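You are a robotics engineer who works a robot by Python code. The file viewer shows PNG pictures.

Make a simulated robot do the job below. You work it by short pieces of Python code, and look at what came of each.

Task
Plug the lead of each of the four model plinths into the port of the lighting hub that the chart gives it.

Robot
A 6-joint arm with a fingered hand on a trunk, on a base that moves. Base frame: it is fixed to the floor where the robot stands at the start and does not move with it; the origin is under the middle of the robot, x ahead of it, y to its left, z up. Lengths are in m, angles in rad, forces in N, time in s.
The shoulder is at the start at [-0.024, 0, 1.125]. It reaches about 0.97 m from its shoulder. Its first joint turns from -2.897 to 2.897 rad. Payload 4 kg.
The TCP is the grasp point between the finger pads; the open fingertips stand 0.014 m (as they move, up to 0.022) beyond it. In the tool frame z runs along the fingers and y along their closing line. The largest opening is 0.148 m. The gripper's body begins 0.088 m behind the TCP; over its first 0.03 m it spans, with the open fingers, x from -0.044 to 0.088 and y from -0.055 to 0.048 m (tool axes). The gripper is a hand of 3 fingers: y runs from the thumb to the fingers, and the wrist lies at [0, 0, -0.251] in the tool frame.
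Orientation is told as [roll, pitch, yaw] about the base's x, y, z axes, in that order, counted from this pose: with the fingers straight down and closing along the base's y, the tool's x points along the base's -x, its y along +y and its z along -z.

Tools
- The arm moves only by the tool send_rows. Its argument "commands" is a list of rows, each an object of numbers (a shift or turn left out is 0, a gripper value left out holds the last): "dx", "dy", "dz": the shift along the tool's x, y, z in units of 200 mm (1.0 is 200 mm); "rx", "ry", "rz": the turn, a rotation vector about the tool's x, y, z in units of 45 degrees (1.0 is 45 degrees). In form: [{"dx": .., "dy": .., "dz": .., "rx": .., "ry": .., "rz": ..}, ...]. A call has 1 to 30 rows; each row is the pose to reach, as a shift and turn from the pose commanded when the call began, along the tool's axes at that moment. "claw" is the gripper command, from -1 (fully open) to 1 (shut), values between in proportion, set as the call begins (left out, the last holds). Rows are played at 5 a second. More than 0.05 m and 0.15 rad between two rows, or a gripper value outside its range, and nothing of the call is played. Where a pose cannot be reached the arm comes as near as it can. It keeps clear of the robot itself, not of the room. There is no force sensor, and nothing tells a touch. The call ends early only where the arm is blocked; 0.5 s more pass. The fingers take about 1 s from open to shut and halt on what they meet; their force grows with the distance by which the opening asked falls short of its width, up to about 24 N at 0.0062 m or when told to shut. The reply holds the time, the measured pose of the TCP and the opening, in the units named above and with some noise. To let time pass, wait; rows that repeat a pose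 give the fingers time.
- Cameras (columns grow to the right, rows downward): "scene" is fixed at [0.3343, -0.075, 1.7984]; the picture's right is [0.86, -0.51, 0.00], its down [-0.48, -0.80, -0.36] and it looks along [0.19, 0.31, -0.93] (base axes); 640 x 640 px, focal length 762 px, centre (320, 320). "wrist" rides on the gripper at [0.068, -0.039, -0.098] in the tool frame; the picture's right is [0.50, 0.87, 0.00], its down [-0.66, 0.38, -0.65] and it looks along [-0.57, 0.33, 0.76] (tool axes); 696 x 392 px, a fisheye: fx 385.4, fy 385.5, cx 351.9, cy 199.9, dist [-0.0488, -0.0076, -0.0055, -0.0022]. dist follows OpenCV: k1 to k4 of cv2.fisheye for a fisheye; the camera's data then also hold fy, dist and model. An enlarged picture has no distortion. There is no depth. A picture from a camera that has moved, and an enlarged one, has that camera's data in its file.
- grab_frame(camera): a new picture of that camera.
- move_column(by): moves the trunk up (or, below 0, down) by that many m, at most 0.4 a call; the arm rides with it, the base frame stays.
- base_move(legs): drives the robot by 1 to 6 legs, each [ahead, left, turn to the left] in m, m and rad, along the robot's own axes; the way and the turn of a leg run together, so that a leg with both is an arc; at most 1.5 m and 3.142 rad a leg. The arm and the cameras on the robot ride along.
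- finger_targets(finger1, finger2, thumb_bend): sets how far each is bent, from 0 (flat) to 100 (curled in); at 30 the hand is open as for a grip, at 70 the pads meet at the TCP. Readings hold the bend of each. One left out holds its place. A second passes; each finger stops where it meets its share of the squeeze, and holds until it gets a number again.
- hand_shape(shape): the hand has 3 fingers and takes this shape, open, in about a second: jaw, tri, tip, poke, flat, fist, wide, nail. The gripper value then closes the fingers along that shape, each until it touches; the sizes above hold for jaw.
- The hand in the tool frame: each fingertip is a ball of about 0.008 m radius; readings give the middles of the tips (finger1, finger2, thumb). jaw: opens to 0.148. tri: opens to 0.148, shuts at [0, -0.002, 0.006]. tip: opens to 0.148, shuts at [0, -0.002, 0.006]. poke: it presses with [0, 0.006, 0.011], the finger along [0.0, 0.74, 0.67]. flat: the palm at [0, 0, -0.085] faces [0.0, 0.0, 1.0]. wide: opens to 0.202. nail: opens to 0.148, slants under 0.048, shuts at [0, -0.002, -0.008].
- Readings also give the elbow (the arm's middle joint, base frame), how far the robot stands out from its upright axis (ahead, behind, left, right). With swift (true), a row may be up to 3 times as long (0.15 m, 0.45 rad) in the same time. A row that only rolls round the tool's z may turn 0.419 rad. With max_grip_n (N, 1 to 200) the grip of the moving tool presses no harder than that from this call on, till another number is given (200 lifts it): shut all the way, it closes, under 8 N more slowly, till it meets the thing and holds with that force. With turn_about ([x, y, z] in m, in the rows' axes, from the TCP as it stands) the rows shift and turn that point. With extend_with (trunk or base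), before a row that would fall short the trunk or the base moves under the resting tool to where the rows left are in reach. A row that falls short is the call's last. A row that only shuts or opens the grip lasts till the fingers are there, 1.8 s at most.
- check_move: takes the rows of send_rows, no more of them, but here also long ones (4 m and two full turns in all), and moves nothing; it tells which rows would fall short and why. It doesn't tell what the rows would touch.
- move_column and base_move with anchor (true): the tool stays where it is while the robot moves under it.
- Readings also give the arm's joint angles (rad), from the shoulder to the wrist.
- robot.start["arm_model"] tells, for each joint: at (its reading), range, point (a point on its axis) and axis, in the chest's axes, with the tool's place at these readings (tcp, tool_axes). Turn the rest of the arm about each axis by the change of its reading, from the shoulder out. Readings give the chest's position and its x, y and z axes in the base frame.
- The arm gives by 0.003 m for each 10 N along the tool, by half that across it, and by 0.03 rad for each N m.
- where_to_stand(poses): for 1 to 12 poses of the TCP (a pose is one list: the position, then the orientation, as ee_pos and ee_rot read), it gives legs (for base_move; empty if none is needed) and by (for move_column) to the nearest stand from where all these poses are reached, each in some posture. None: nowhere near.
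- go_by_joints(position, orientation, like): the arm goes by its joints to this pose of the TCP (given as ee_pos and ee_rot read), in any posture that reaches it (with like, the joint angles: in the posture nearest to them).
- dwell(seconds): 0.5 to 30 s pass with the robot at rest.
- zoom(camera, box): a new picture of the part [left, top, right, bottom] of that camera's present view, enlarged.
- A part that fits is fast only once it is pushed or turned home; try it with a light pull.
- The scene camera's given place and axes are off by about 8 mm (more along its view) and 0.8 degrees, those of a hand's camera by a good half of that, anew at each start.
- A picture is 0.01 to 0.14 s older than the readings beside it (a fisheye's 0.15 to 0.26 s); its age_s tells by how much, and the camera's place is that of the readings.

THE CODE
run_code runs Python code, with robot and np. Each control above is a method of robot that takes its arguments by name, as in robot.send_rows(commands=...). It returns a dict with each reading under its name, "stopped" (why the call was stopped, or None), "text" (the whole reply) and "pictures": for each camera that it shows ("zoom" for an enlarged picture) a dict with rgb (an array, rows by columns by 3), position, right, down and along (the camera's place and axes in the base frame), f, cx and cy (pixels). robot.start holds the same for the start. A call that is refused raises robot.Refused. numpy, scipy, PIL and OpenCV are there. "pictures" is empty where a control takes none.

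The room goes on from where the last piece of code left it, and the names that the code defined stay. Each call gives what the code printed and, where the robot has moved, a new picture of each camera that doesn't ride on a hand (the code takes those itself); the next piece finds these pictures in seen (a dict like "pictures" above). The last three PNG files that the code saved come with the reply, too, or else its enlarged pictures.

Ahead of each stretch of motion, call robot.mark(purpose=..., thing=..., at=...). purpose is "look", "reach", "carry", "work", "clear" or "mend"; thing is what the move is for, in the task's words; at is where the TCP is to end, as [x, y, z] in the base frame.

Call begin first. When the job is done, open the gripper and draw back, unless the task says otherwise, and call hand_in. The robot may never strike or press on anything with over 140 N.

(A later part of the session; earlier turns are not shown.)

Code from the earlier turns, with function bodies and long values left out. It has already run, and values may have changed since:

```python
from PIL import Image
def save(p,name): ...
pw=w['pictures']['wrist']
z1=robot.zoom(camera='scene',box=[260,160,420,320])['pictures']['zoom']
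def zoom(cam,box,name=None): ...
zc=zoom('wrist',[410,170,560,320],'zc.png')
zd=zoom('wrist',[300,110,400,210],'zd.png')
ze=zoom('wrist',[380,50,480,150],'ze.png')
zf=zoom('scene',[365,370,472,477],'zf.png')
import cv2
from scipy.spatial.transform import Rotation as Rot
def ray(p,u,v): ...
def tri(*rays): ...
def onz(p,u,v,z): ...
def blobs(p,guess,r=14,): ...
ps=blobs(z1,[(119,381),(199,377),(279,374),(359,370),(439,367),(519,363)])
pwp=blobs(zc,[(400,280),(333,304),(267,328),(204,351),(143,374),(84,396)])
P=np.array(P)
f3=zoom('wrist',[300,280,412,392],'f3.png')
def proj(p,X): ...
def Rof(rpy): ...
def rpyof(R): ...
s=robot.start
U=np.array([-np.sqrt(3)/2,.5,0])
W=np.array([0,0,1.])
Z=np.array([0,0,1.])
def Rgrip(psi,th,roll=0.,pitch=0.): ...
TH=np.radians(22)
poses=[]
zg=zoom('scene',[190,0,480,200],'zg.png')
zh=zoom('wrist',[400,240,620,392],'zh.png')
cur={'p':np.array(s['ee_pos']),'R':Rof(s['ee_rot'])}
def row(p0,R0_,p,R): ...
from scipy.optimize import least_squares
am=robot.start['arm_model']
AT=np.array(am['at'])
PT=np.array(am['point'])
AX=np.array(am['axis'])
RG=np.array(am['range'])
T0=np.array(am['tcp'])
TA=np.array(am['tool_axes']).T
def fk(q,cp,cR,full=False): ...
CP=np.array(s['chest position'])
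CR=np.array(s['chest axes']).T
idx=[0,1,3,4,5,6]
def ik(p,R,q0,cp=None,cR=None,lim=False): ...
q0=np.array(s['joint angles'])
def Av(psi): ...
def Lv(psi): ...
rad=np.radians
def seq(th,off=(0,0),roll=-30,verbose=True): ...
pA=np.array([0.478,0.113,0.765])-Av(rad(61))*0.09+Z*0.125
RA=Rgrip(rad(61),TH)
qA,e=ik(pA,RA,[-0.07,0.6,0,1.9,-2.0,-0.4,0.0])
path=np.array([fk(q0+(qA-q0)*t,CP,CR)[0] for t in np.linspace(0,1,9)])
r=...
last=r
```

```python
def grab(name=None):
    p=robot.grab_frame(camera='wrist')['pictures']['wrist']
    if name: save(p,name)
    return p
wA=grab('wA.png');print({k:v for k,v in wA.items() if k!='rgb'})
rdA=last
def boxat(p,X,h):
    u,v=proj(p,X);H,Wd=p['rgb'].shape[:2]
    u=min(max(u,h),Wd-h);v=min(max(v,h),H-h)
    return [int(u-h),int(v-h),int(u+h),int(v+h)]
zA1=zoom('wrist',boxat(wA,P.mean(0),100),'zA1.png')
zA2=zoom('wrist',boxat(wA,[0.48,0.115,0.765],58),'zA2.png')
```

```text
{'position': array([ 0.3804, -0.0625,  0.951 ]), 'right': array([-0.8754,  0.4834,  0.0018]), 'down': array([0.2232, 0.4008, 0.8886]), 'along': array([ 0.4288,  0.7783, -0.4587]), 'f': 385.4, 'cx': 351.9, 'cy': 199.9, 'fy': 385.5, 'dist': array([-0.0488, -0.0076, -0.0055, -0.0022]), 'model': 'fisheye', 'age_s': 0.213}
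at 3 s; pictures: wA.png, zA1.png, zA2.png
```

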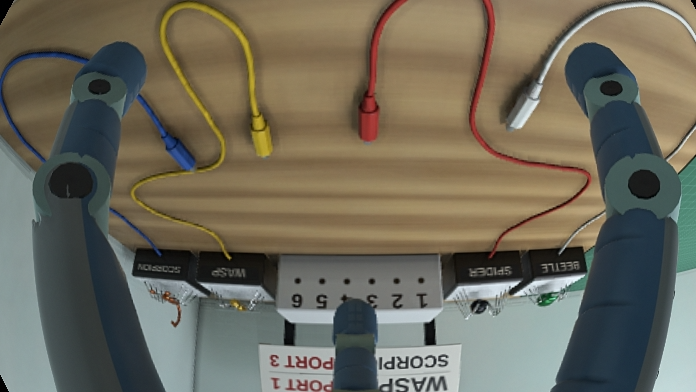

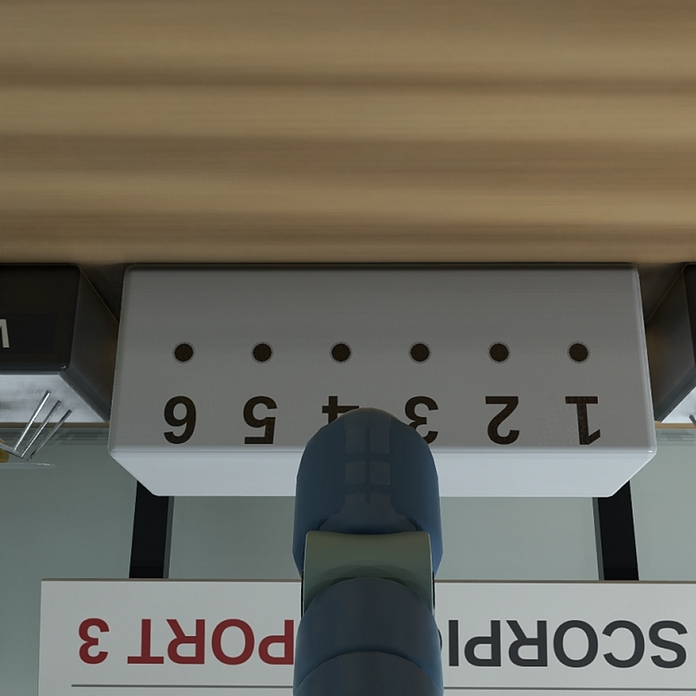

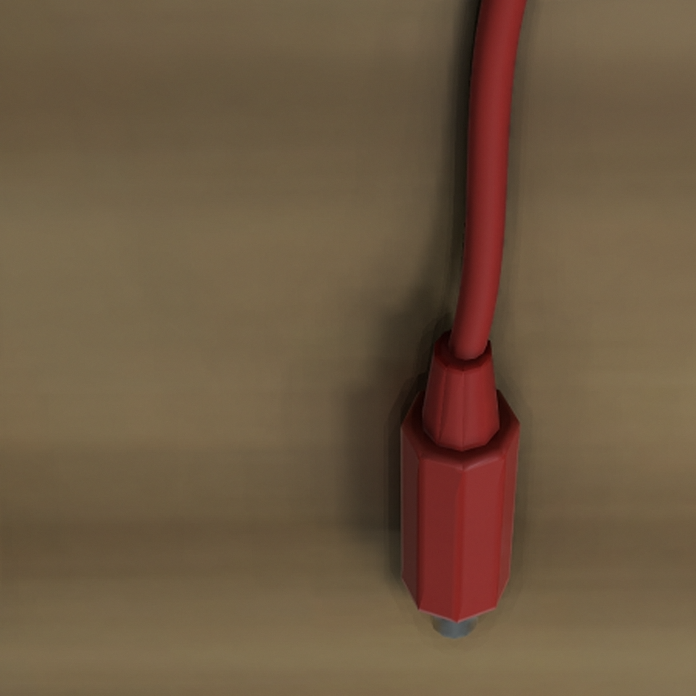

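```python
zA3=zoom('wrist',[160,75,290,205],'zA3.png')
zA4=zoom('wrist',[470,50,586,166],'zA4.png')
zs4=zoom('scene',[262,380,369,487],'zs4.png')
```

```text
at 3 s; pictures: zA3.png, zA4.png, zs4.png
```

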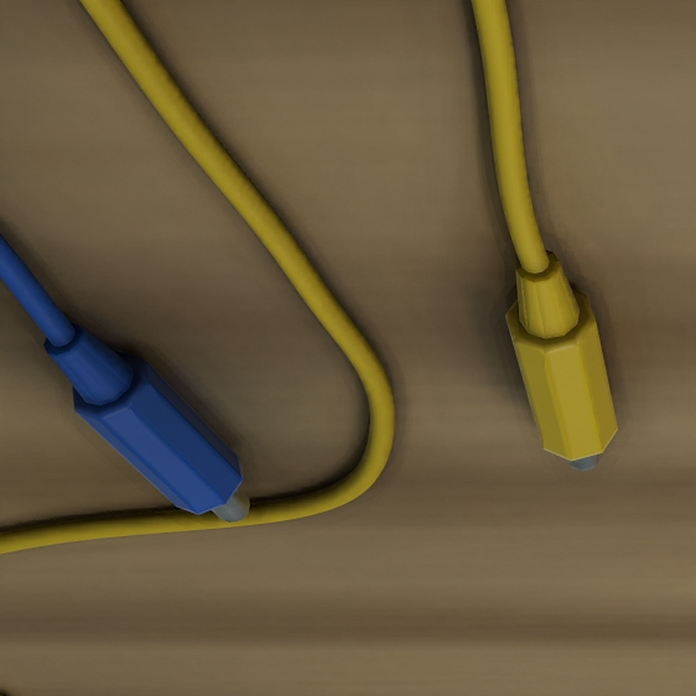

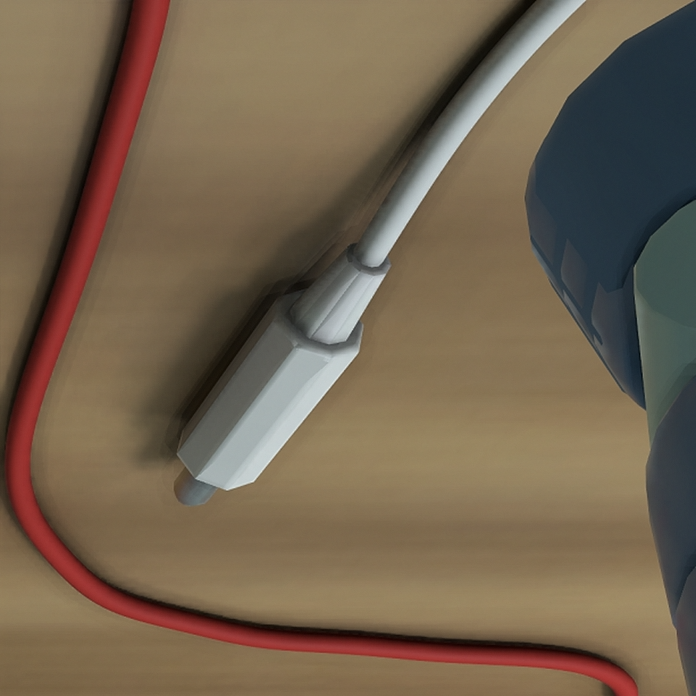

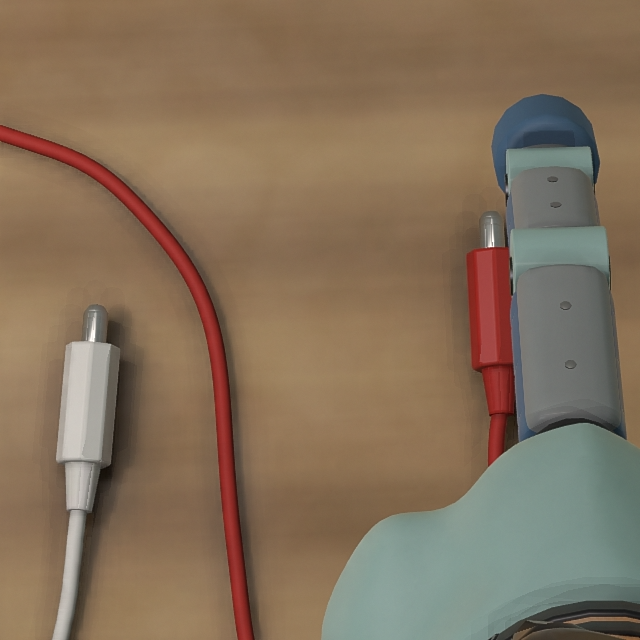

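```python
pA1=blobs(zA1,[(184,352),(262,352),(341,352),(420,352),(499,352),(579,352)],r=16)[::-1];print(pA1)
def corr(p,d,e=None):
    Rc=np.c_[p['right'],p['down'],p['along']];u_,_,vt=np.linalg.svd(Rc);Rc=u_@vt
    pos=np.array(p['position'])+Rc@d[:3];Rc=Rc@Rot.from_rotvec(d[3:6]).as_matrix()
    if e is not None:
        pos=pos+e[:3];Rc=Rot.from_rotvec(e[3:]).as_matrix()@Rc
    q=dict(p);q.update(position=pos,right=Rc[:,0],down=Rc[:,1],along=Rc[:,2]);return q
OBS=[] # (view, pic, name, uv, sigma)
def add(view,pic,name,uv,sg=1.5): OBS.append((view,pic,name,np.array(uv[:2],float),sg))
for k in range(6):
    add('S',z1,'p%d'%(k+1),ps[k],.5);add('0',zc,'p%d'%(k+1),pwp[k],.5);add('A',zA1,'p%d'%(k+1),pA1[k],.5)
for nm,lst in {'red_t':[('A',zA2,(463,350)),('0',ze,(102,457)),('S',zs4,(501,412))],
 'yel_t':[('A',zA3,(538,266)),('0',zd,(400,231)),('S',zf,(175,396))],
 'blue_t':[('A',zA3,(63,340)),('0',zd,(154,429)),('S',zf,(480,319))],
 'white_t':[('A',zA4,(370,259)),('0',ze,(496,155)),('S',zs4,(79,509))],
 'red_p':[('A',zA2,(454,615)),('0',ze,(191,608)),('S',zs4,(491,222.5))],
 'yel_p':[('A',zA3,(583,452)),('0',zd,(492,390)),('S',zf,(177,208))],
 'blue_p':[('A',zA3,(232,504)),('0',zd,(288,553)),('S',zf,(437,135))],
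 'white_p':[('A',zA4,(192,487)),('0',ze,(553,345)),('S',zs4,(95,316))],
 'chR':[('A',zA1,(41,579)),('0',zh,(62,331)),('S',zg,(558,298))],
 'chL':[('0',zh,(429,230)),('S',zg,(80,319))]}.items():
    for v,pic,uv in lst: add(v,pic,nm,uv)
def BA(verbose=True,extra=None,spos=0.0004,srot=0.0012):
    views=sorted({o[0] for o in OBS}-{'S'});names=sorted({o[2] for o in OBS if not(o[2][0]=='p' and o[2][1].isdigit())})
    X0=[tri(*[ray(o[1],*o[3]) for o in OBS if o[2]==n])[0] for n in names]
    x0=np.r_[np.zeros(12),0.535,0.368,0.815,rad(62),0.0293,np.zeros(6*len(views)),np.ravel(X0)]
    def un(x):
        E={v:x[17+6*i:23+6*i] for i,v in enumerate(views)};b=17+6*len(views)
        X={n:x[b+3*i:b+3*i+3] for i,n in enumerate(names)}
        for k in range(6): X['p%d'%(k+1)]=x[12:15]-Lv(x[15])*x[16]*k
        return x[:6],x[6:12],E,X
    def f(x,ret=False):
        dw,ds,E,X=un(x);r=[];cache={}
        for v,pic,n,uv,sg in OBS:
            if id(pic) not in cache: cache[id(pic)]=corr(pic,ds) if v=='S' else corr(pic,dw,E[v])
            r+=list((proj(cache[id(pic)],X[n])-uv)/sg)
        if ret: return np.array(r).reshape(-1,2)
        r+=list(dw/np.array([.003,.003,.006,.005,.005,.005]))+list(ds/np.array([.005,.005,.01,.009,.009,.009]))
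        for v in views: r+=list(E[v]/np.array([spos]*3+[srot]*3))
        zs=np.array([X[n][2] for n in names if n[-2:] in('_t','_p')]);r+=list((zs-zs.mean())/0.0005)
        if extra: r+=list(extra(dw,ds,X))
        return np.array(r)
    sol=least_squares(f,x0,x_scale=np.r_[np.ones(len(x0))*0.001]);x=sol.x;dw,ds,E,X=un(x)
    sd=np.sqrt(np.diag(np.linalg.inv(sol.jac.T@sol.jac)))
    if verbose:
        print('cost',2*sol.cost,'n',len(sol.fun)-len(x));print('dw',dw,sd[:6]);print('ds',ds);print('hub',x[12:17],np.degrees(x[15]),sd[12:17])
        for v in views: print(v,E[v])
        for n in names: print(n,X[n])
        rr=f(x,True)
        for o,r_ in zip(OBS,rr):
            if np.abs(r_).max()>2: print('  res',o[0],o[2],r_*o[4])
    return dw,ds,E,X,x[12:17]
dw,ds,E,X,hub=BA()
for c in('red','yel','blue','white'):
    d=X[c+'_p']-X[c+'_t'];print(c,np.linalg.norm(d),np.degrees(np.arctan2(d[1],d[0])),d[2])
```

```text
[[578.5289 352.5826 261.2717]
 [499.067  352.5922 259.1107]
 [419.9183 352.5899 258.7638]
 [340.9791 352.6021 256.1287]
 [262.2823 352.5945 255.4194]
 [183.8074 352.5942 253.3414]]
cost 17.11867574223636 n 67
dw [-0.002   0.0005  0.0072 -0.0012 -0.0069 -0.0049] [0.0022 0.0025 0.0027 0.0031 0.0032 0.0025]
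ds [-0.0018  0.0024  0.0002 -0.0112 -0.0097 -0.0012]
hub [0.5211 0.3461 0.8353 1.0852 0.028 ] 62.176309165540246 [0.0021 0.0023 0.003  0.0043 0.0001]
0 [-0.     -0.0001  0.     -0.0001 -0.0002  0.0005]
A [ 0.      0.0001 -0.     -0.0001 -0.0001 -0.0006]
blue_p [0.597  0.0809 0.8075]
blue_t [0.5819 0.041  0.8078]
chL [0.5165 0.5099 0.8992]
chR [0.7828 0.3706 0.8975]
red_p [0.4715 0.1157 0.8078]
red_t [0.4515 0.0786 0.8075]
white_p [0.3858 0.1423 0.8075]
white_t [0.3616 0.107  0.8077]
yel_p [0.538  0.0962 0.8076]
yel_t [0.5149 0.0607 0.8077]
red 0.04216076822237929 61.79915849940406 0.00032601146176747253
yel 0.04238757755735799 56.881378525416174 -3.0244444846339036e-05
blue 0.04267428705346099 69.34820904529808 -0.0002548535489849124
white 0.04279991699125 55.532153595519915 -0.00020765158459445932
at 3 s; pictures: none, as the robot has not moved
```

```python
robot.mark(purpose='reach',thing='plug of the spider plinth (red lead)',at=[0.462,0.098,0.812])
r=robot.hand_shape(shape='wide');print(r['bend'],r['fingertips'],r['width'])
r=robot.finger_targets(finger1=60,thumb_bend=60);print(r['text']);last=r
wA2=grab('wA2.png')
zfi=zoom('wrist',[255,60,455,260],'zfi.png')
```

```text
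[5.0, 5.0, 0.0] [[0.094, 0.0553, -0.0113], [-0.095, 0.0548, -0.0108], [0.0, -0.1086, -0.0136]] 0.2014
t: 5.3
ee_pos: [0.4346, 0.0336, 0.8896]
ee_rot: [0.198, -0.33, 0.512]
width: 0.0763
shape: fingers
bend: [45.0, 4.0, 31.0]
fingertips: [[0.0449, 0.0262, 0.0117], [-0.0947, 0.0554, -0.0123], [0.0001, -0.0532, 0.014]]
joint angles: [0.115, 0.442, 0.0, 2.128, -2.206, -0.463, 0.063]
elbow: [0.2082, -0.0198, 1.4194]
trunk travel left (down, up): [-0.275, 0.042]
robot x, y, heading: [-0.005, 0.0066, -0.008]
stands out: [0.494, 0.278, 0.34, 0.26]
chest position: [-0.0546, 0.0006, 1.1288]
chest axes: [[0.9912, 0.0, -0.1322], [0.0, 1.0, 0.0], [0.1322, 0.0, 0.9912]]
at 5 s; pictures: scene, wA2.png, zfi.png
```

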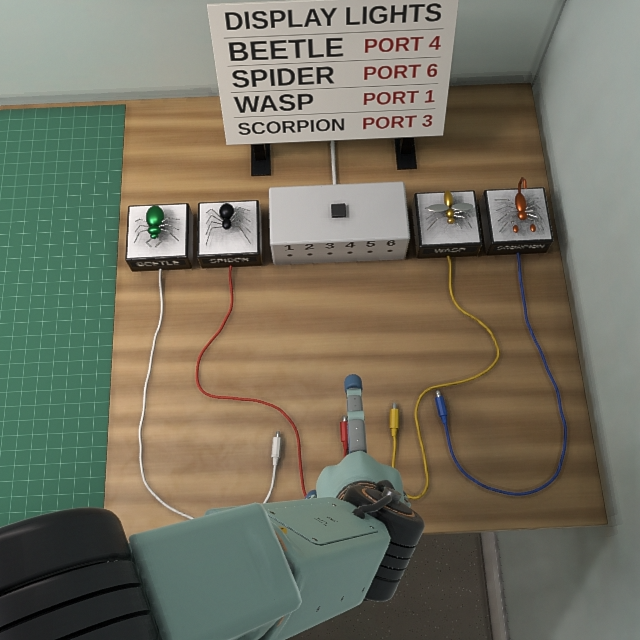

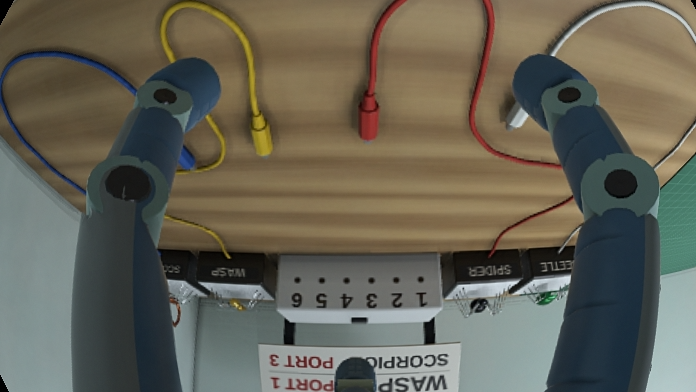

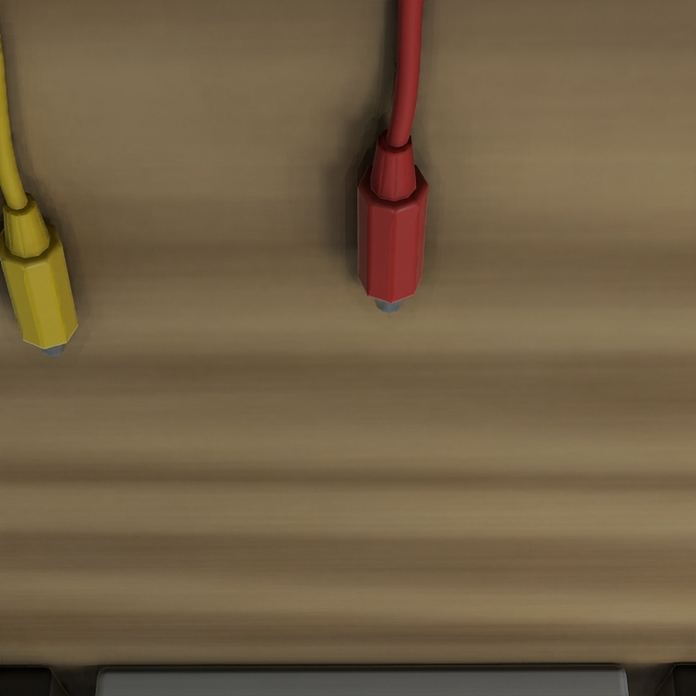

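```python
import time
time.sleep(1.0)
r=robot.grab_frame(camera='wrist');print(r['text'],r['taken'])
save(r['pictures']['wrist'],'wA3.png')
print(robot.check_move(commands=[dict(dx=0.0)])['text'])
```

```text
taken 
every row is in reach
fingertips at the last pose, as now bent (base frame): [[0.386, 0.039, 0.869], [0.481, 0.119, 0.942], [0.465, -0.005, 0.867]]
at 5 s; pictures: scene, wA3.png
```

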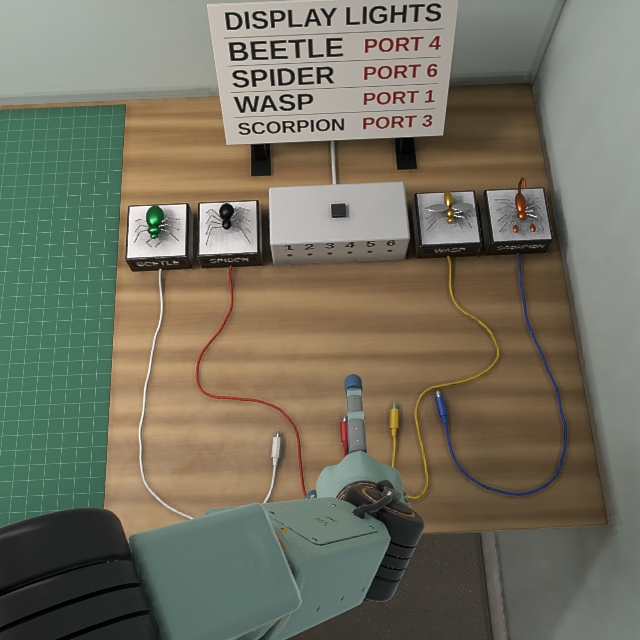

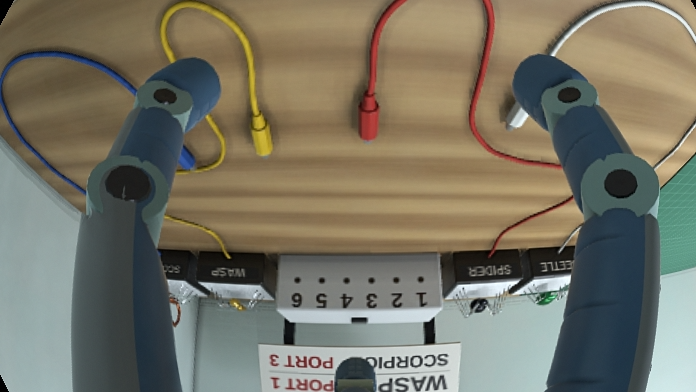

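```python
r=robot.finger_targets(finger1=60,thumb_bend=60);print(r['text']);last=r
wA2=grab('wA2.png')
zfi=zoom('wrist',[235,30,475,270],'zfi.png')
```

```text
t: 6.6
ee_pos: [0.4346, 0.0336, 0.8896]
ee_rot: [0.198, -0.33, 0.512]
width: 0.0314
shape: fingers
bend: [60.0, 4.0, 60.0]
fingertips: [[0.0233, 0.0128, 0.0058], [-0.0947, 0.0554, -0.0123], [-0.0009, -0.027, 0.0059]]
joint angles: [0.115, 0.442, 0.0, 2.128, -2.206, -0.463, 0.063]
elbow: [0.2082, -0.0198, 1.4194]
trunk travel left (down, up): [-0.275, 0.042]
robot x, y, heading: [-0.005, 0.0066, -0.008]
stands out: [0.494, 0.278, 0.34, 0.26]
chest position: [-0.0546, 0.0006, 1.1288]
chest axes: [[0.9912, 0.0, -0.1322], [0.0, 1.0, 0.0], [0.1322, 0.0, 0.9912]]
at 7 s; pictures: scene, wA2.png, zfi.png
```

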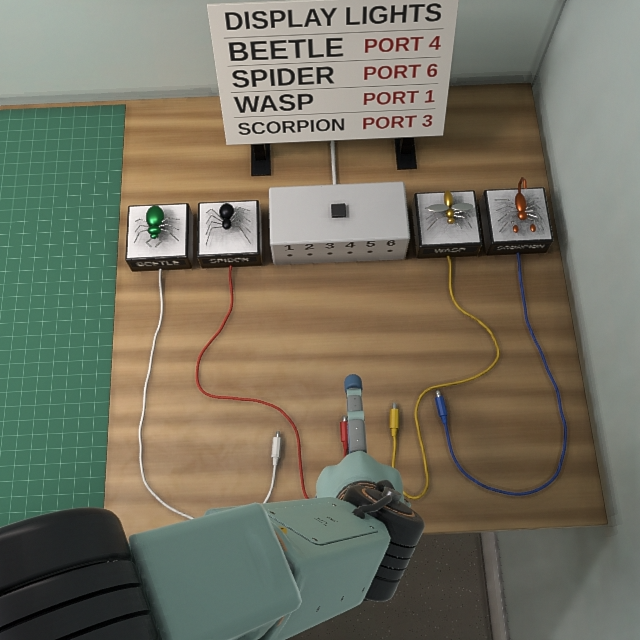

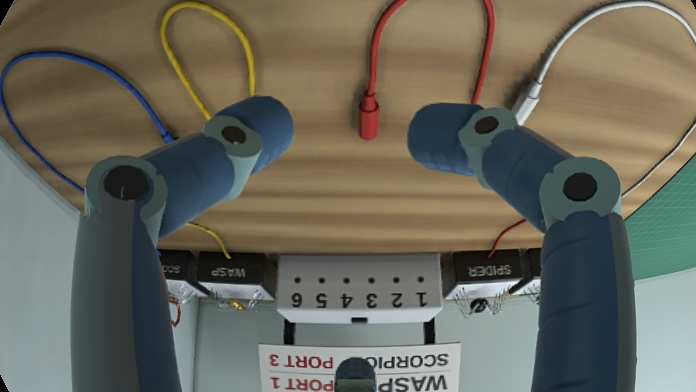

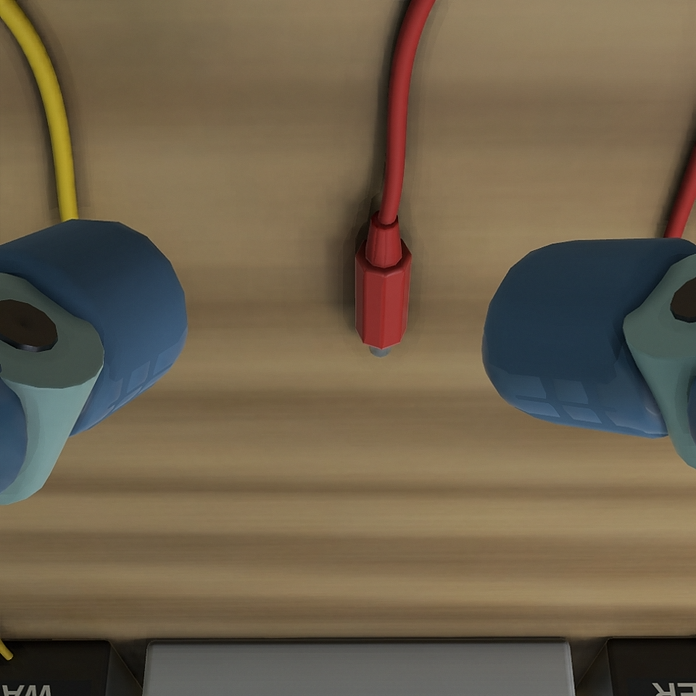

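```python
def pose(r): return np.array(r['ee_pos']),Rof(r['ee_rot'])
CAMP=np.array([0.068,-0.039,-0.098])
# nominal camera pose in tool frame from start picture
p_,R_=pose(s);Rc=np.c_[pw['right'],pw['down'],pw['along']]
print(R_.T@(pw['position']-p_),R_.T@Rc)
p_,R_=pose(last);Rc=np.c_[wA2['right'],wA2['down'],wA2['along']]
CT=R_.T@(wA2['position']-p_);CRt=R_.T@Rc;print(CT,CRt)
def toolcam(p,d=None):
    q=dict(p);q.update(position=CT,right=CRt[:,0],down=CRt[:,1],along=CRt[:,2]);return corr(q,dw if d is None else d)
def circ(img,p,Xc,r,col=(255,255,0)):
    d=Xc-p['position'];D=np.linalg.norm(d);n=d/D;a=np.cross(n,[.3,.2,.9]);a/=np.linalg.norm(a);b=np.cross(n,a)
    rr=r*np.sqrt(1-(r/D)**2);c=Xc-n*r*r/D
    pts=np.array([proj(p,c+rr*(a*np.cos(t)+b*np.sin(t))) for t in np.linspace(0,2*np.pi,48)])
    cv2.polylines(img,[np.round((pts-.5)*16).astype(np.int32)],True,col,1,cv2.LINE_AA,4)
img=zfi['rgb'].copy();tc=toolcam(zfi)
for t in (last['fingertips'][0],last['fingertips'][2]): circ(img,tc,np.array(t),0.008)
Image.fromarray(img).save('ov.png')
tc=toolcam(wA2)
for nm,uv,rd in [('th mid',(124,182),np.array([0,-1.,0])),('th dist',(232,134),np.array([0,-1.,0])),('f1 mid',(580,186),np.array([.866,.5,0])),('f1 dist',(486,124),np.array([.866,.5,0]))]:
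    n=np.cross(Z,rd);n*=np.sign(n@CT);o,d=ray(tc,*uv);Xp=o+d*(0.011-o@n)/(d@n);print(nm,Xp@rd,Xp[2])
tc=toolcam(wA)
for nm,uv,rd in [('th mid',(70,180),np.array([0,-1.,0])),('th dist',(99,87),np.array([0,-1.,0])),('f1 mid',(644,184),np.array([.866,.5,0])),('f1 dist',(610,88),np.array([.866,.5,0]))]:
    n=np.cross(Z,rd);n*=np.sign(n@CT);o,d=ray(tc,*uv);Xp=o+d*(0.011-o@n)/(d@n);print('open',nm,Xp@rd,Xp[2])
zfa=zoom('wrist',[200,80,316,196],'zfa.png');zfb=zoom('wrist',[395,80,511,196],'zfb.png')
```

```text
[ 0.0692 -0.0399 -0.0986] [[ 0.4994 -0.6549 -0.5671]
 [ 0.8663  0.3762  0.3285]
 [-0.0018 -0.6554  0.7553]]
[ 0.0692 -0.0389 -0.0982] [[ 0.4976 -0.6571 -0.5662]
 [ 0.8674  0.3761  0.3259]
 [-0.0012 -0.6533  0.7571]]
th mid 0.056046747153964654 -0.04567682743014167
th dist 0.040826844984077036 -0.018226173468740253
f1 mid 0.0532221826907374 -0.04484069619109582
f1 dist 0.042051358128487246 -0.014039756375752735
open th mid 0.0658677152856018 -0.050961228670207456
open th dist 0.07700903010186116 -0.022229019170161096
open f1 mid 0.06508077864671989 -0.05123456288432112
open f1 dist 0.07576585092928981 -0.020787358876713485
at 7 s; pictures: ov.png, zfa.png, zfb.png
```

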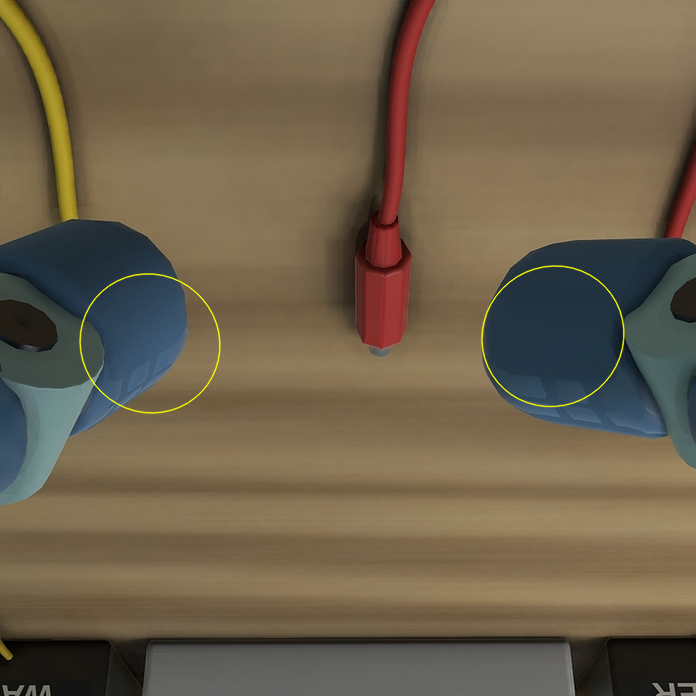

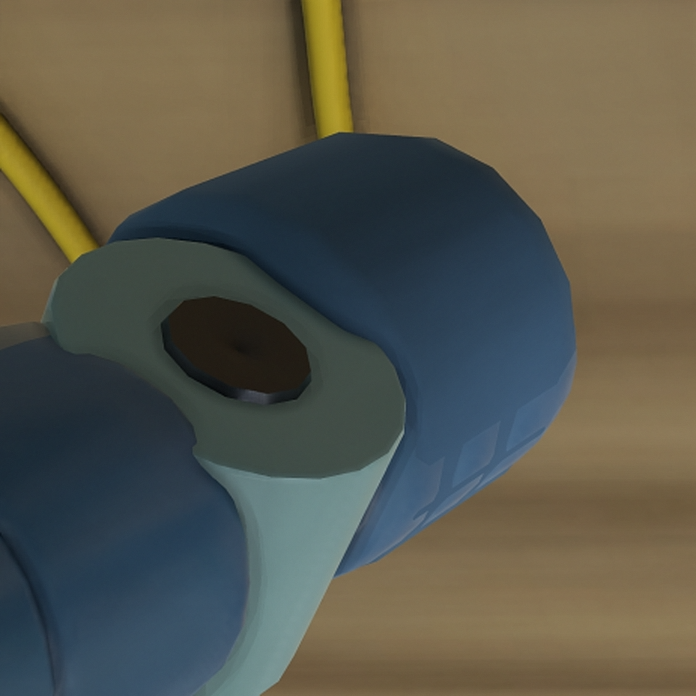

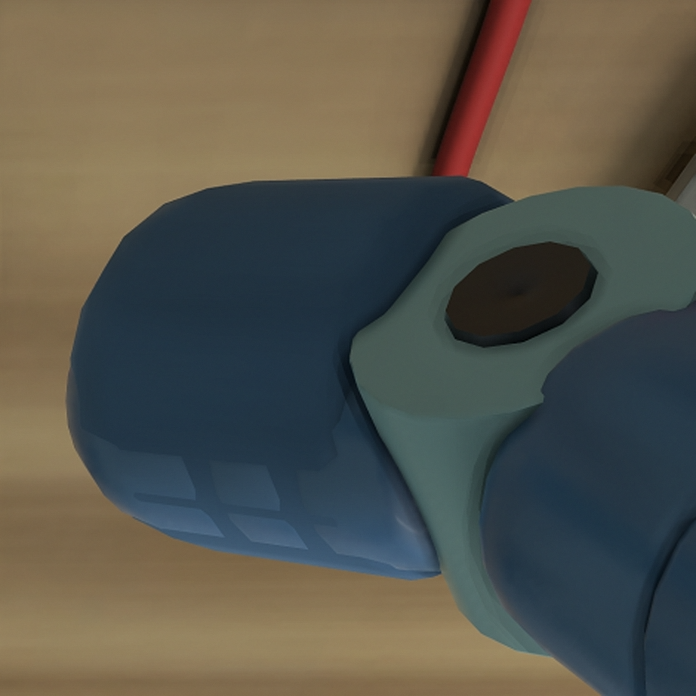

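```python
from scipy.interpolate import CubicSpline
cmd={'p':pA.copy(),'R':RA.copy()}
PP=-0.0081*U+0.0058*W
LOG=[]
def plan(way,v=0.16,w=0.45,minrows=2,pt=None):
    # way: list of (pinch position, R); smooth path of the pinch point from the commanded pose
    pt=PP if pt is None else pt
    Ps=[cmd['p']+cmd['R']@pt]+[np.array(a,float) for a,b in way];Rs=[cmd['R']]+[b for a,b in way]
    rv=np.array([Rot.from_matrix(R@Rs[0].T).as_rotvec() for R in Rs]);Ps=np.array(Ps)
    seg=np.maximum(np.linalg.norm(np.diff(Ps,axis=0),axis=1)/v,np.linalg.norm(np.diff(rv,axis=0),axis=1)/w)+1e-6
    T=np.r_[0,np.cumsum(seg)]
    from scipy.interpolate import PchipInterpolator as PI
    fp=PI(T,Ps);fr=PI(T,rv)
    n=int(min(30,max(minrows,np.ceil(T[-1]*5*1.35))))
    k=np.arange(n)+.5;wt=np.minimum(1,np.minimum(k,n-k)/max(1,n*0.28));sS=np.cumsum(wt)/wt.sum()*T[-1]
    out=[]
    for t in sS:
        R=Rot.from_rotvec(fr(t)).as_matrix()@Rs[0];out.append((fp(t)-R@pt,R))
    return out
def play(ps_,check=True,**kw):
    global last
    rows=[row(cmd['p'],cmd['R'],p,R) for p,R in ps_]
    if check:
        c=robot.check_move(commands=rows)['text']
        if not c.startswith('every row'): print(c);raise RuntimeError('short')
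    r=robot.send_rows(commands=rows,**kw);last=r
    cmd['p'],cmd['R']=ps_[-1][0].copy(),ps_[-1][1].copy()
    p,R=pose(r);LOG.append((cmd['p'].copy(),cmd['R'].copy(),p,R))
    print('rows',len(rows),'stopped',r['stopped'],'t',r['t'],'| meas-cmd mm',(p-cmd['p'])*1e3,'mrad',Rot.from_matrix(R@cmd['R'].T).as_rotvec()*1e3)
    print('  pinch',p+R@PP,'q',r['joint angles'],'tips',r['fingertips'],r['bend'],'chest',r['chest position'])
    return r
def go(way,**kw): return play(plan(way,**kw))
def mark(purpose,thing,G,R): robot.mark(purpose=purpose,thing=thing,at=[float(x) for x in np.array(G)-R@PP])
def plugpose(c):
    d=X[c+'_p']-X[c+'_t'];psi=np.arctan2(d[1],d[0]);m=(X[c+'_p']+X[c+'_t'])/2
    return m-Av(psi)*0.0022,psi
G,psi=plugpose('red');print(G,np.degrees(psi))
Rg=Rgrip(psi,TH)
mark('reach','plug of the spider plinth (red lead)',G+Z*0.002,Rg)
go([(G-Av(psi)*0.014+Z*0.027,Rg)])
wB=grab('wB.png')
zB1=zoom('wrist',[255,190,455,390],'zB1.png')
zB2=zoom('wrist',[275,20,435,180],'zB2.png')
```

```text
[0.4605 0.0952 0.8076] 61.79915849940406
rows 4 stopped None t 7.8 | meas-cmd mm [-1.7591  0.6442 -0.4425] mrad [-2.9571  4.5259 -1.767 ]
  pinch [0.452  0.0835 0.8342] q [-0.014, 0.581, 0.0, 2.053, -2.066, -0.377, 0.019] tips [[0.0233, 0.0128, 0.0058], [-0.0947, 0.0554, -0.0123], [-0.0002, -0.0258, 0.0057]] [60.0, 4.0, 60.0] chest [-0.0546, 0.0007, 1.1288]
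at 8 s; pictures: scene, wB.png, zB1.png, zB2.png
```

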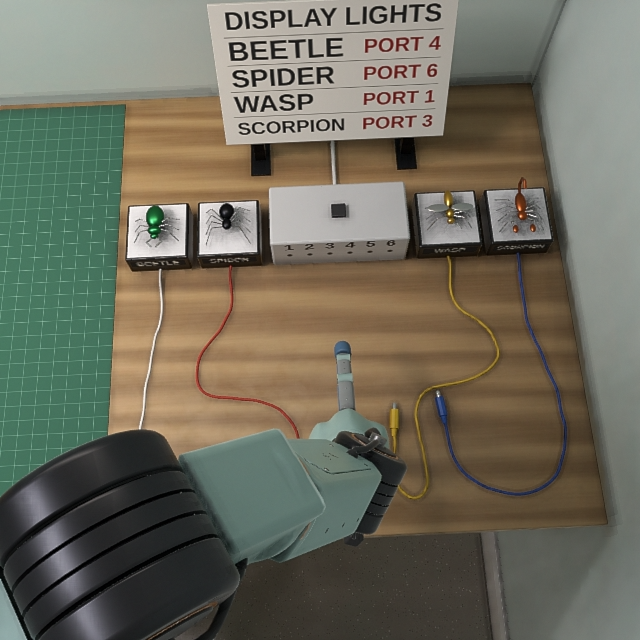

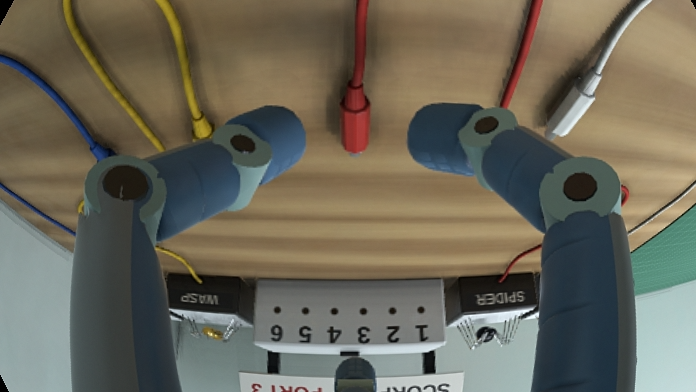

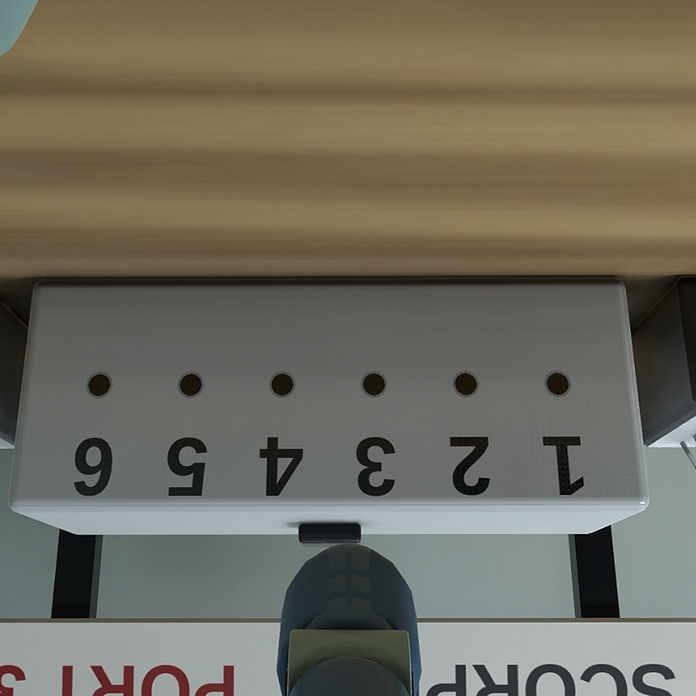

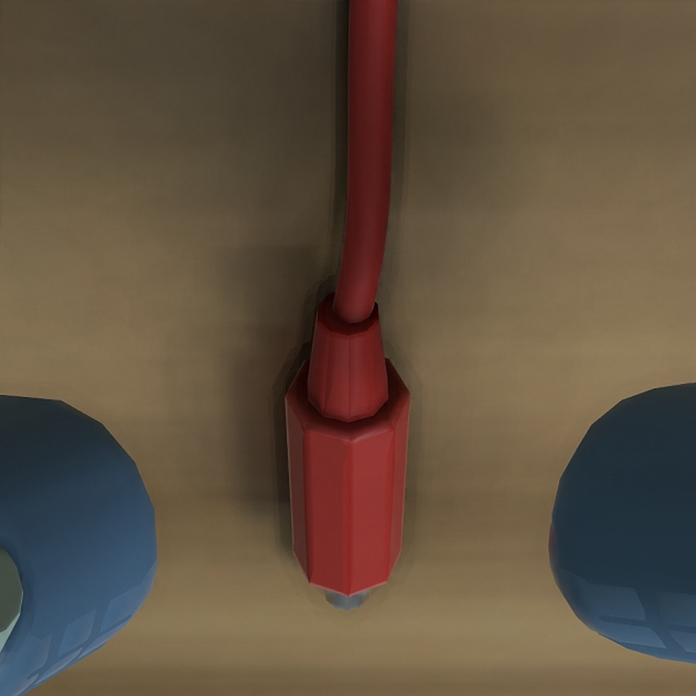

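```python
wB_=grab();zB1_=zoom('wrist',[255,190,455,390])
print(wB['position'],wB_['position'],wB['age_s'],wB_['age_s'])
g6=[(557,383),(465,383),(373,383),(282,383),(190,383),(99,383)]
pB=blobs(zB1,g6,r=18);pB_=blobs(zB1_,g6,r=18);print(pB,pB_)
print(np.array([proj(corr(zB1_,dw),X['p%d'%k]) for k in range(1,7)]))
print(proj(corr(zB2,dw),X['red_t']),proj(corr(zB2,dw),X['red_p']))
```

```text
[ 0.4018 -0.0072  0.9041] [ 0.4018 -0.0072  0.9041] 0.218 0.218
[[557.7308 383.8289 373.583 ]
 [465.7794 384.0024 368.7821]
 [374.0276 384.2528 365.2762]
 [282.3089 384.4633 366.2827]
 [190.7184 384.7418 369.3525]
 [ 99.2398 384.9973 367.8054]] [[557.7258 383.8072 370.0532]
 [465.7861 384.043  369.453 ]
 [374.018  384.219  368.2366]
 [282.2963 384.4639 364.3909]
 [190.7995 384.7342 367.0296]
 [ 99.2463 385.0219 367.4007]]
[[559.3965 390.8465]
 [465.4947 390.6042]
 [371.802  390.3625]
 [278.3176 390.1213]
 [185.0409 389.8807]
 [ 91.9712 389.6405]]
[331.641  288.2876] [334.6883 578.5168]
at 8 s; pictures: 064_zoom.png
```

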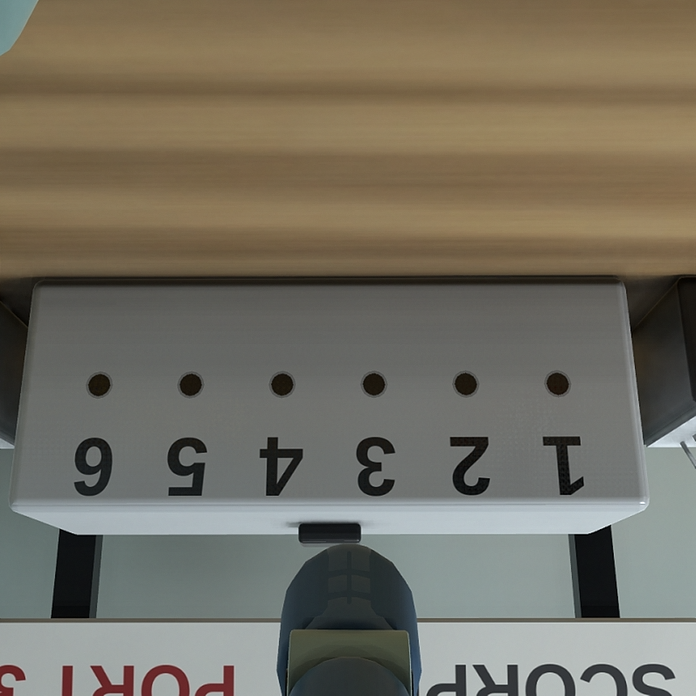

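```python
r=robot.finger_targets(finger1=63,thumb_bend=63);last=r
p,R=pose(r);print(r['t'],(p-cmd['p'])*1e3,Rot.from_matrix(R@cmd['R'].T).as_rotvec()*1e3,r['fingertips'],r['bend'],r['width'])
wB=grab();rdB=r
zB1=zoom('wrist',[255,190,455,390])
zB2=zoom('wrist',[275,30,435,190],'zB2.png')
g6=[tuple(proj(corr(zB1,dw),X['p%d'%k])) for k in range(1,7)]
pB=blobs(zB1,g6,r=20);print(pB,np.array(g6))
print(proj(corr(zB2,dw),X['red_t']),proj(corr(zB2,dw),X['red_p']))
img=zB2['rgb'].copy();tc=toolcam(zB2)
for t in (last['fingertips'][0],last['fingertips'][2]): circ(img,tc,np.array(t),0.008)
Image.fromarray(img).save('ov.png')
```

```text
8.6 [-1.9591  0.2442 -0.2425] [-1.1376  3.2633 -3.4445] [[0.0191, 0.0114, 0.0057], [-0.0947, 0.0554, -0.0123], [-0.0003, -0.022, 0.0058]] [63.0, 4.0, 62.0] 0.0221
[[560.4811 386.7471 382.9112]
 [467.3818 386.7291 386.2973]
 [374.4929 386.7189 381.0623]
 [281.6794 386.7076 378.8792]
 [189.0073 386.755  379.704 ]
 [ 96.5598 386.7909 377.9184]] [[559.7816 389.266 ]
 [466.0292 389.0314]
 [372.4997 388.7974]
 [279.1923 388.564 ]
 [186.106  388.3311]
 [ 93.2402 388.0988]]
[331.1625 243.3731] [334.7791 536.9567]
at 9 s; pictures: scene, zB2.png, ov.png
```

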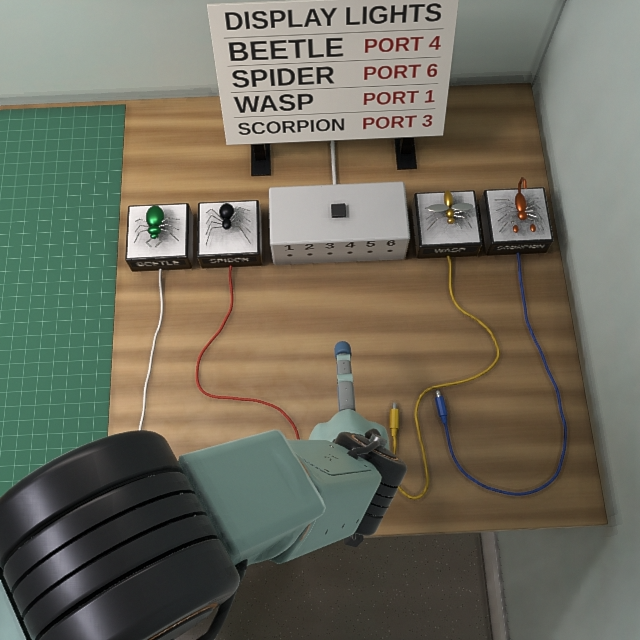

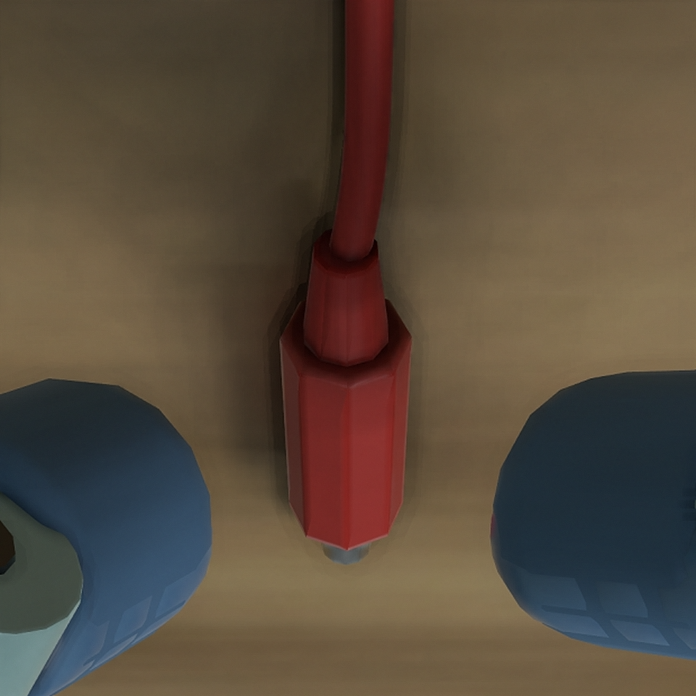

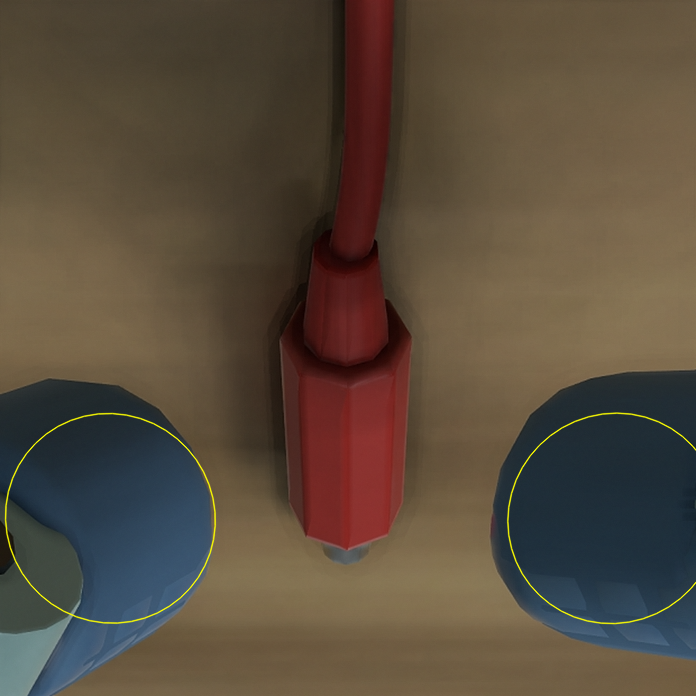

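```python
gA=[tuple(proj(corr(wA,dw),X['p%d'%k])) for k in range(1,7)]
print(blobs(wA,gA,r=6)[:,:2]-blobs(wA2,gA,r=6)[:,:2]);print(wA['position'],wA2['position'],wA['along'],wA2['along'])
for k in range(6): add('B',zB1,'p%d'%(k+1),pB[k],.5)
add('B',zB2,'red_t',(346,249));add('B',zB2,'red_p',(346.5,539))
dw,ds,E,X,hub=BA(spos=0.0008,srot=0.002)
```

```text
[[0.4101 1.0551]
 [0.3201 0.9031]
 [0.3741 0.8535]
 [0.3021 0.8773]
 [0.3273 0.7855]
 [0.2609 0.7477]]
[ 0.3804 -0.0625  0.951 ] [ 0.3806 -0.0626  0.951 ] [ 0.4288  0.7783 -0.4587] [ 0.429   0.7785 -0.4581]
cost 21.909363917215646 n 83
dw [-0.0021 -0.0002  0.0062 -0.0016 -0.0049 -0.004 ] [0.0023 0.0026 0.003  0.0032 0.0033 0.0024]
ds [-0.0015  0.003  -0.0031 -0.0101 -0.0111 -0.001 ]
hub [0.5207 0.348  0.8345 1.0847 0.0281] 62.14904765766478 [0.0024 0.0027 0.0032 0.0044 0.0001]
0 [-0.0001 -0.0002  0.0001 -0.0005 -0.0005  0.0003]
A [-0.0003  0.001  -0.0003 -0.0006 -0.0008 -0.0017]
B [ 0.0004 -0.0008  0.0002  0.0006  0.0006  0.0012]
blue_p [0.5968 0.0816 0.8065]
blue_t [0.5817 0.0415 0.8067]
chL [0.516  0.5124 0.8989]
chR [0.7835 0.3725 0.8969]
red_p [0.4708 0.1165 0.8068]
red_t [0.4508 0.0791 0.8065]
white_p [0.3848 0.1432 0.8065]
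white_t [0.3605 0.1077 0.8068]
yel_p [0.5377 0.0969 0.8066]
yel_t [0.5144 0.0612 0.8066]
at 9 s; pictures: none, as the robot has not moved
```

```python
bA2=blobs(wA2,gA,r=6)
for k in range(6): add('A2',wA2,'p%d'%(k+1),bA2[k],.15)
add('A2',zfi,'red_t',(384,220),1.0);add('A2',zfi,'red_p',(379.5,346),1.0)
FOBS=[(f3,s['fingertips'][1],'top',(343,100)),(zB1,rdB['fingertips'][1],'top',(348,543)),(zB2,rdB['fingertips'][0],'left',(491,522)),(zB2,rdB['fingertips'][2],'right',(213,522)),(zfb,[0.0233,0.0128,0.0058],'left',(67,400))]
def fextra(dw_,ds_,X_,show=False):
    r=[]
    for pic,t,side,uv in FOBS:
        tc=toolcam(pic,dw_);t=np.array(t);off={'top':-tc['down'],'left':-tc['right'],'right':tc['right']}[side]
        n=(t-tc['position']);D=np.linalg.norm(n);n/=D;off=off-n*(off@n);off/=np.linalg.norm(off)
        e=(proj(tc,t+0.008*off)-uv)*D/pic['f']
        if show: print(side,e*1e3)
        r+=list(e/0.0009)
    return r
LOOSE={'A':3}
import inspect
def BA(verbose=True,extra=fextra,spos=0.0007,srot=0.0018):
    views=sorted({o[0] for o in OBS}-{'S'});names=sorted({o[2] for o in OBS if not(o[2][0]=='p' and o[2][1].isdigit())})
    X0=[X[n] if n in X else tri(*[ray(o[1],*o[3]) for o in OBS if o[2]==n])[0] for n in names]
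    x0=np.r_[dw,ds,hub,np.zeros(6*len(views)),np.ravel(X0)]
    def un(x):
        E={v:x[17+6*i:23+6*i] for i,v in enumerate(views)};b=17+6*len(views)
        Xx={n:x[b+3*i:b+3*i+3] for i,n in enumerate(names)}
        for k in range(6): Xx['p%d'%(k+1)]=x[12:15]-Lv(x[15])*x[16]*k
        return x[:6],x[6:12],E,Xx
    def f(x,ret=False):
        dw_,ds_,E_,X_=un(x);r=[];cache={}
        for v,pic,n,uv,sg in OBS:
            if id(pic) not in cache: cache[id(pic)]=corr(pic,ds_) if v=='S' else corr(pic,dw_,E_[v])
            r+=list((proj(cache[id(pic)],X_[n])-uv)/sg)
        if ret: return np.array(r).reshape(-1,2)
        r+=list(dw_/np.array([.003,.003,.006,.005,.005,.005]))+list(ds_/np.array([.005,.005,.01,.009,.009,.009]))
        for v in views: r+=list(E_[v]/np.array([spos]*3+[srot]*3)/LOOSE.get(v,1))
        zs=np.array([X_[n][2] for n in names if n[-2:] in('_t','_p')]);r+=list((zs-zs.mean())/0.0004)
        if extra: r+=list(extra(dw_,ds_,X_))
        return np.array(r)
    sol=least_squares(f,x0,x_scale=np.ones(len(x0))*0.001);x=sol.x;dw_,ds_,E_,X_=un(x)
    sd=np.sqrt(np.diag(np.linalg.inv(sol.jac.T@sol.jac)))
    if verbose:
        print('cost',2*sol.cost,'n',len(sol.fun)-len(x));print('dw',dw_,sd[:6]);print('ds',ds_);print('hub',x[12:17],np.degrees(x[15]),x[16],sd[12:17])
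        for v in views: print(v,E_[v]*1e3)
        for n in names: print(n,X_[n])
        for o,r_ in zip(OBS,f(x,True)):
            if np.abs(r_).max()>2.2: print('  res',o[0],o[2],r_*o[4])
    return dw_,ds_,E_,X_,x[12:17]
dw,ds,E,X,hub=BA();fextra(dw,ds,X,True)
G,psi=plugpose('red');print(G,np.degrees(psi))
# plug dimensions from the scene zooms (white plug)
scc=corr(zs4,ds);zax=X['white_p'][2];Gw,pw_=plugpose('white')
for nm,uv,dz in [('tip',(95,304),0),('front L',(65,345),0),('front R',(121,347),0),('rear L',(56,460),0),('rear R',(112,465),0),('tail',(79,509),0),('pinL',(83,330),0),('pinR',(108,331),0)]:
    q=onz(scc,*uv,zax+dz)-Gw;print(nm,round(q@Av(pw_)*1e3,1),round(q@Lv(pw_)*1e3,1))
```

```text
cost 25.65672187477738 n 109
dw [-0.0019 -0.0004  0.0077 -0.0022 -0.0035 -0.0036] [0.0006 0.0006 0.0014 0.0027 0.0027 0.0021]
ds [-0.0015  0.0041 -0.0023 -0.008  -0.0114 -0.0009]
hub [0.5213 0.3498 0.8332 1.0847 0.0281] 62.14882917045659 0.0281374360562368 [0.0012 0.0018 0.0012 0.0039 0.0001]
0 [-0.0962  0.0124  0.0862 -0.6913 -0.4128  0.1213]
A [-0.4544  1.3833 -0.5795 -1.9724 -1.9636 -3.0556]
A2 [-0.2573  0.4863 -0.0526  1.2914 -0.129   0.1059]
B [ 0.4684 -0.5998  0.0491 -0.5469  0.403   0.1775]
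blue_p [0.5973 0.083  0.8053]
blue_t [0.5822 0.0429 0.8055]
chL [0.5166 0.5143 0.8979]
chR [0.7844 0.3743 0.8957]
red_p [0.4712 0.1179 0.8057]
red_t [0.4513 0.0805 0.8053]
white_p [0.3853 0.1446 0.8054]
white_t [0.361  0.1091 0.8056]
yel_p [0.5381 0.0983 0.8055]
yel_t [0.5149 0.0626 0.8055]
top [-0.6206  0.0072]
top [ 0.5598 -0.367 ]
left [0.8531 0.5154]
right [-0.4356  0.5391]
left [-0.4608 -0.6803]
[0.4602 0.0973 0.8055] 61.888194555368564
tip 26.2 0.4
front L 16.6 6.2
front R 17.0 -6.1
rear L -8.9 5.9
rear R -9.1 -6.5
tail -19.2 -0.1
pinL 20.2 2.6
pinR 20.3 -3.0
at 9 s; pictures: none, as the robot has not moved
```

```python
def truepose(rd,e):
    p,R=pose(rd);cam=p+R@CT;Re=Rot.from_rotvec(e[3:]).as_matrix()
    return cam+e[:3]+Re@(p-cam),Re@R
pt_,Rt_=truepose(rdB,E['B']);pin=pt_+Rt_@PP
off=pin-(cmd['p']+cmd['R']@PP);print('true pinch',pin,'off',off*1e3,Rot.from_matrix(Rt_@cmd['R'].T).as_rotvec()*1e3)
Rg=Rgrip(psi,TH);tgt=G+Z*0.0028-off
ps_=plan([(tgt+Z*0.008-Av(psi)*0.002,Rg),(tgt,Rg)],v=0.04);ps_+=[ps_[-1]]
play(ps_)
wC=grab();rdC=last
zC1=zoom('wrist',[255,190,455,390])
zC2=zoom('wrist',[275,60,435,220],'zC2.png')
save(wC,'wC.png')
```

```text
true pinch [0.4523 0.0825 0.8344] off [-1.5789 -0.3857 -0.2504] [-1.6854  3.6652 -3.2677]
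rows 7 stopped None t 10.5 | meas-cmd mm [-0.1074 -0.5774  2.441 ] mrad [-5.0696 -1.299  -5.9404]
  pinch [0.4617 0.0971 0.811 ] q [-0.045, 0.651, 0.0, 2.009, -1.988, -0.347, -0.037] tips [[0.0181, 0.0114, 0.0062], [-0.0947, 0.0554, -0.0123], [-0.0001, -0.0208, 0.0065]] [63.0, 4.0, 64.0] chest [-0.055, 0.0002, 1.1289]
at 10 s; pictures: scene, zC2.png, wC.png
```

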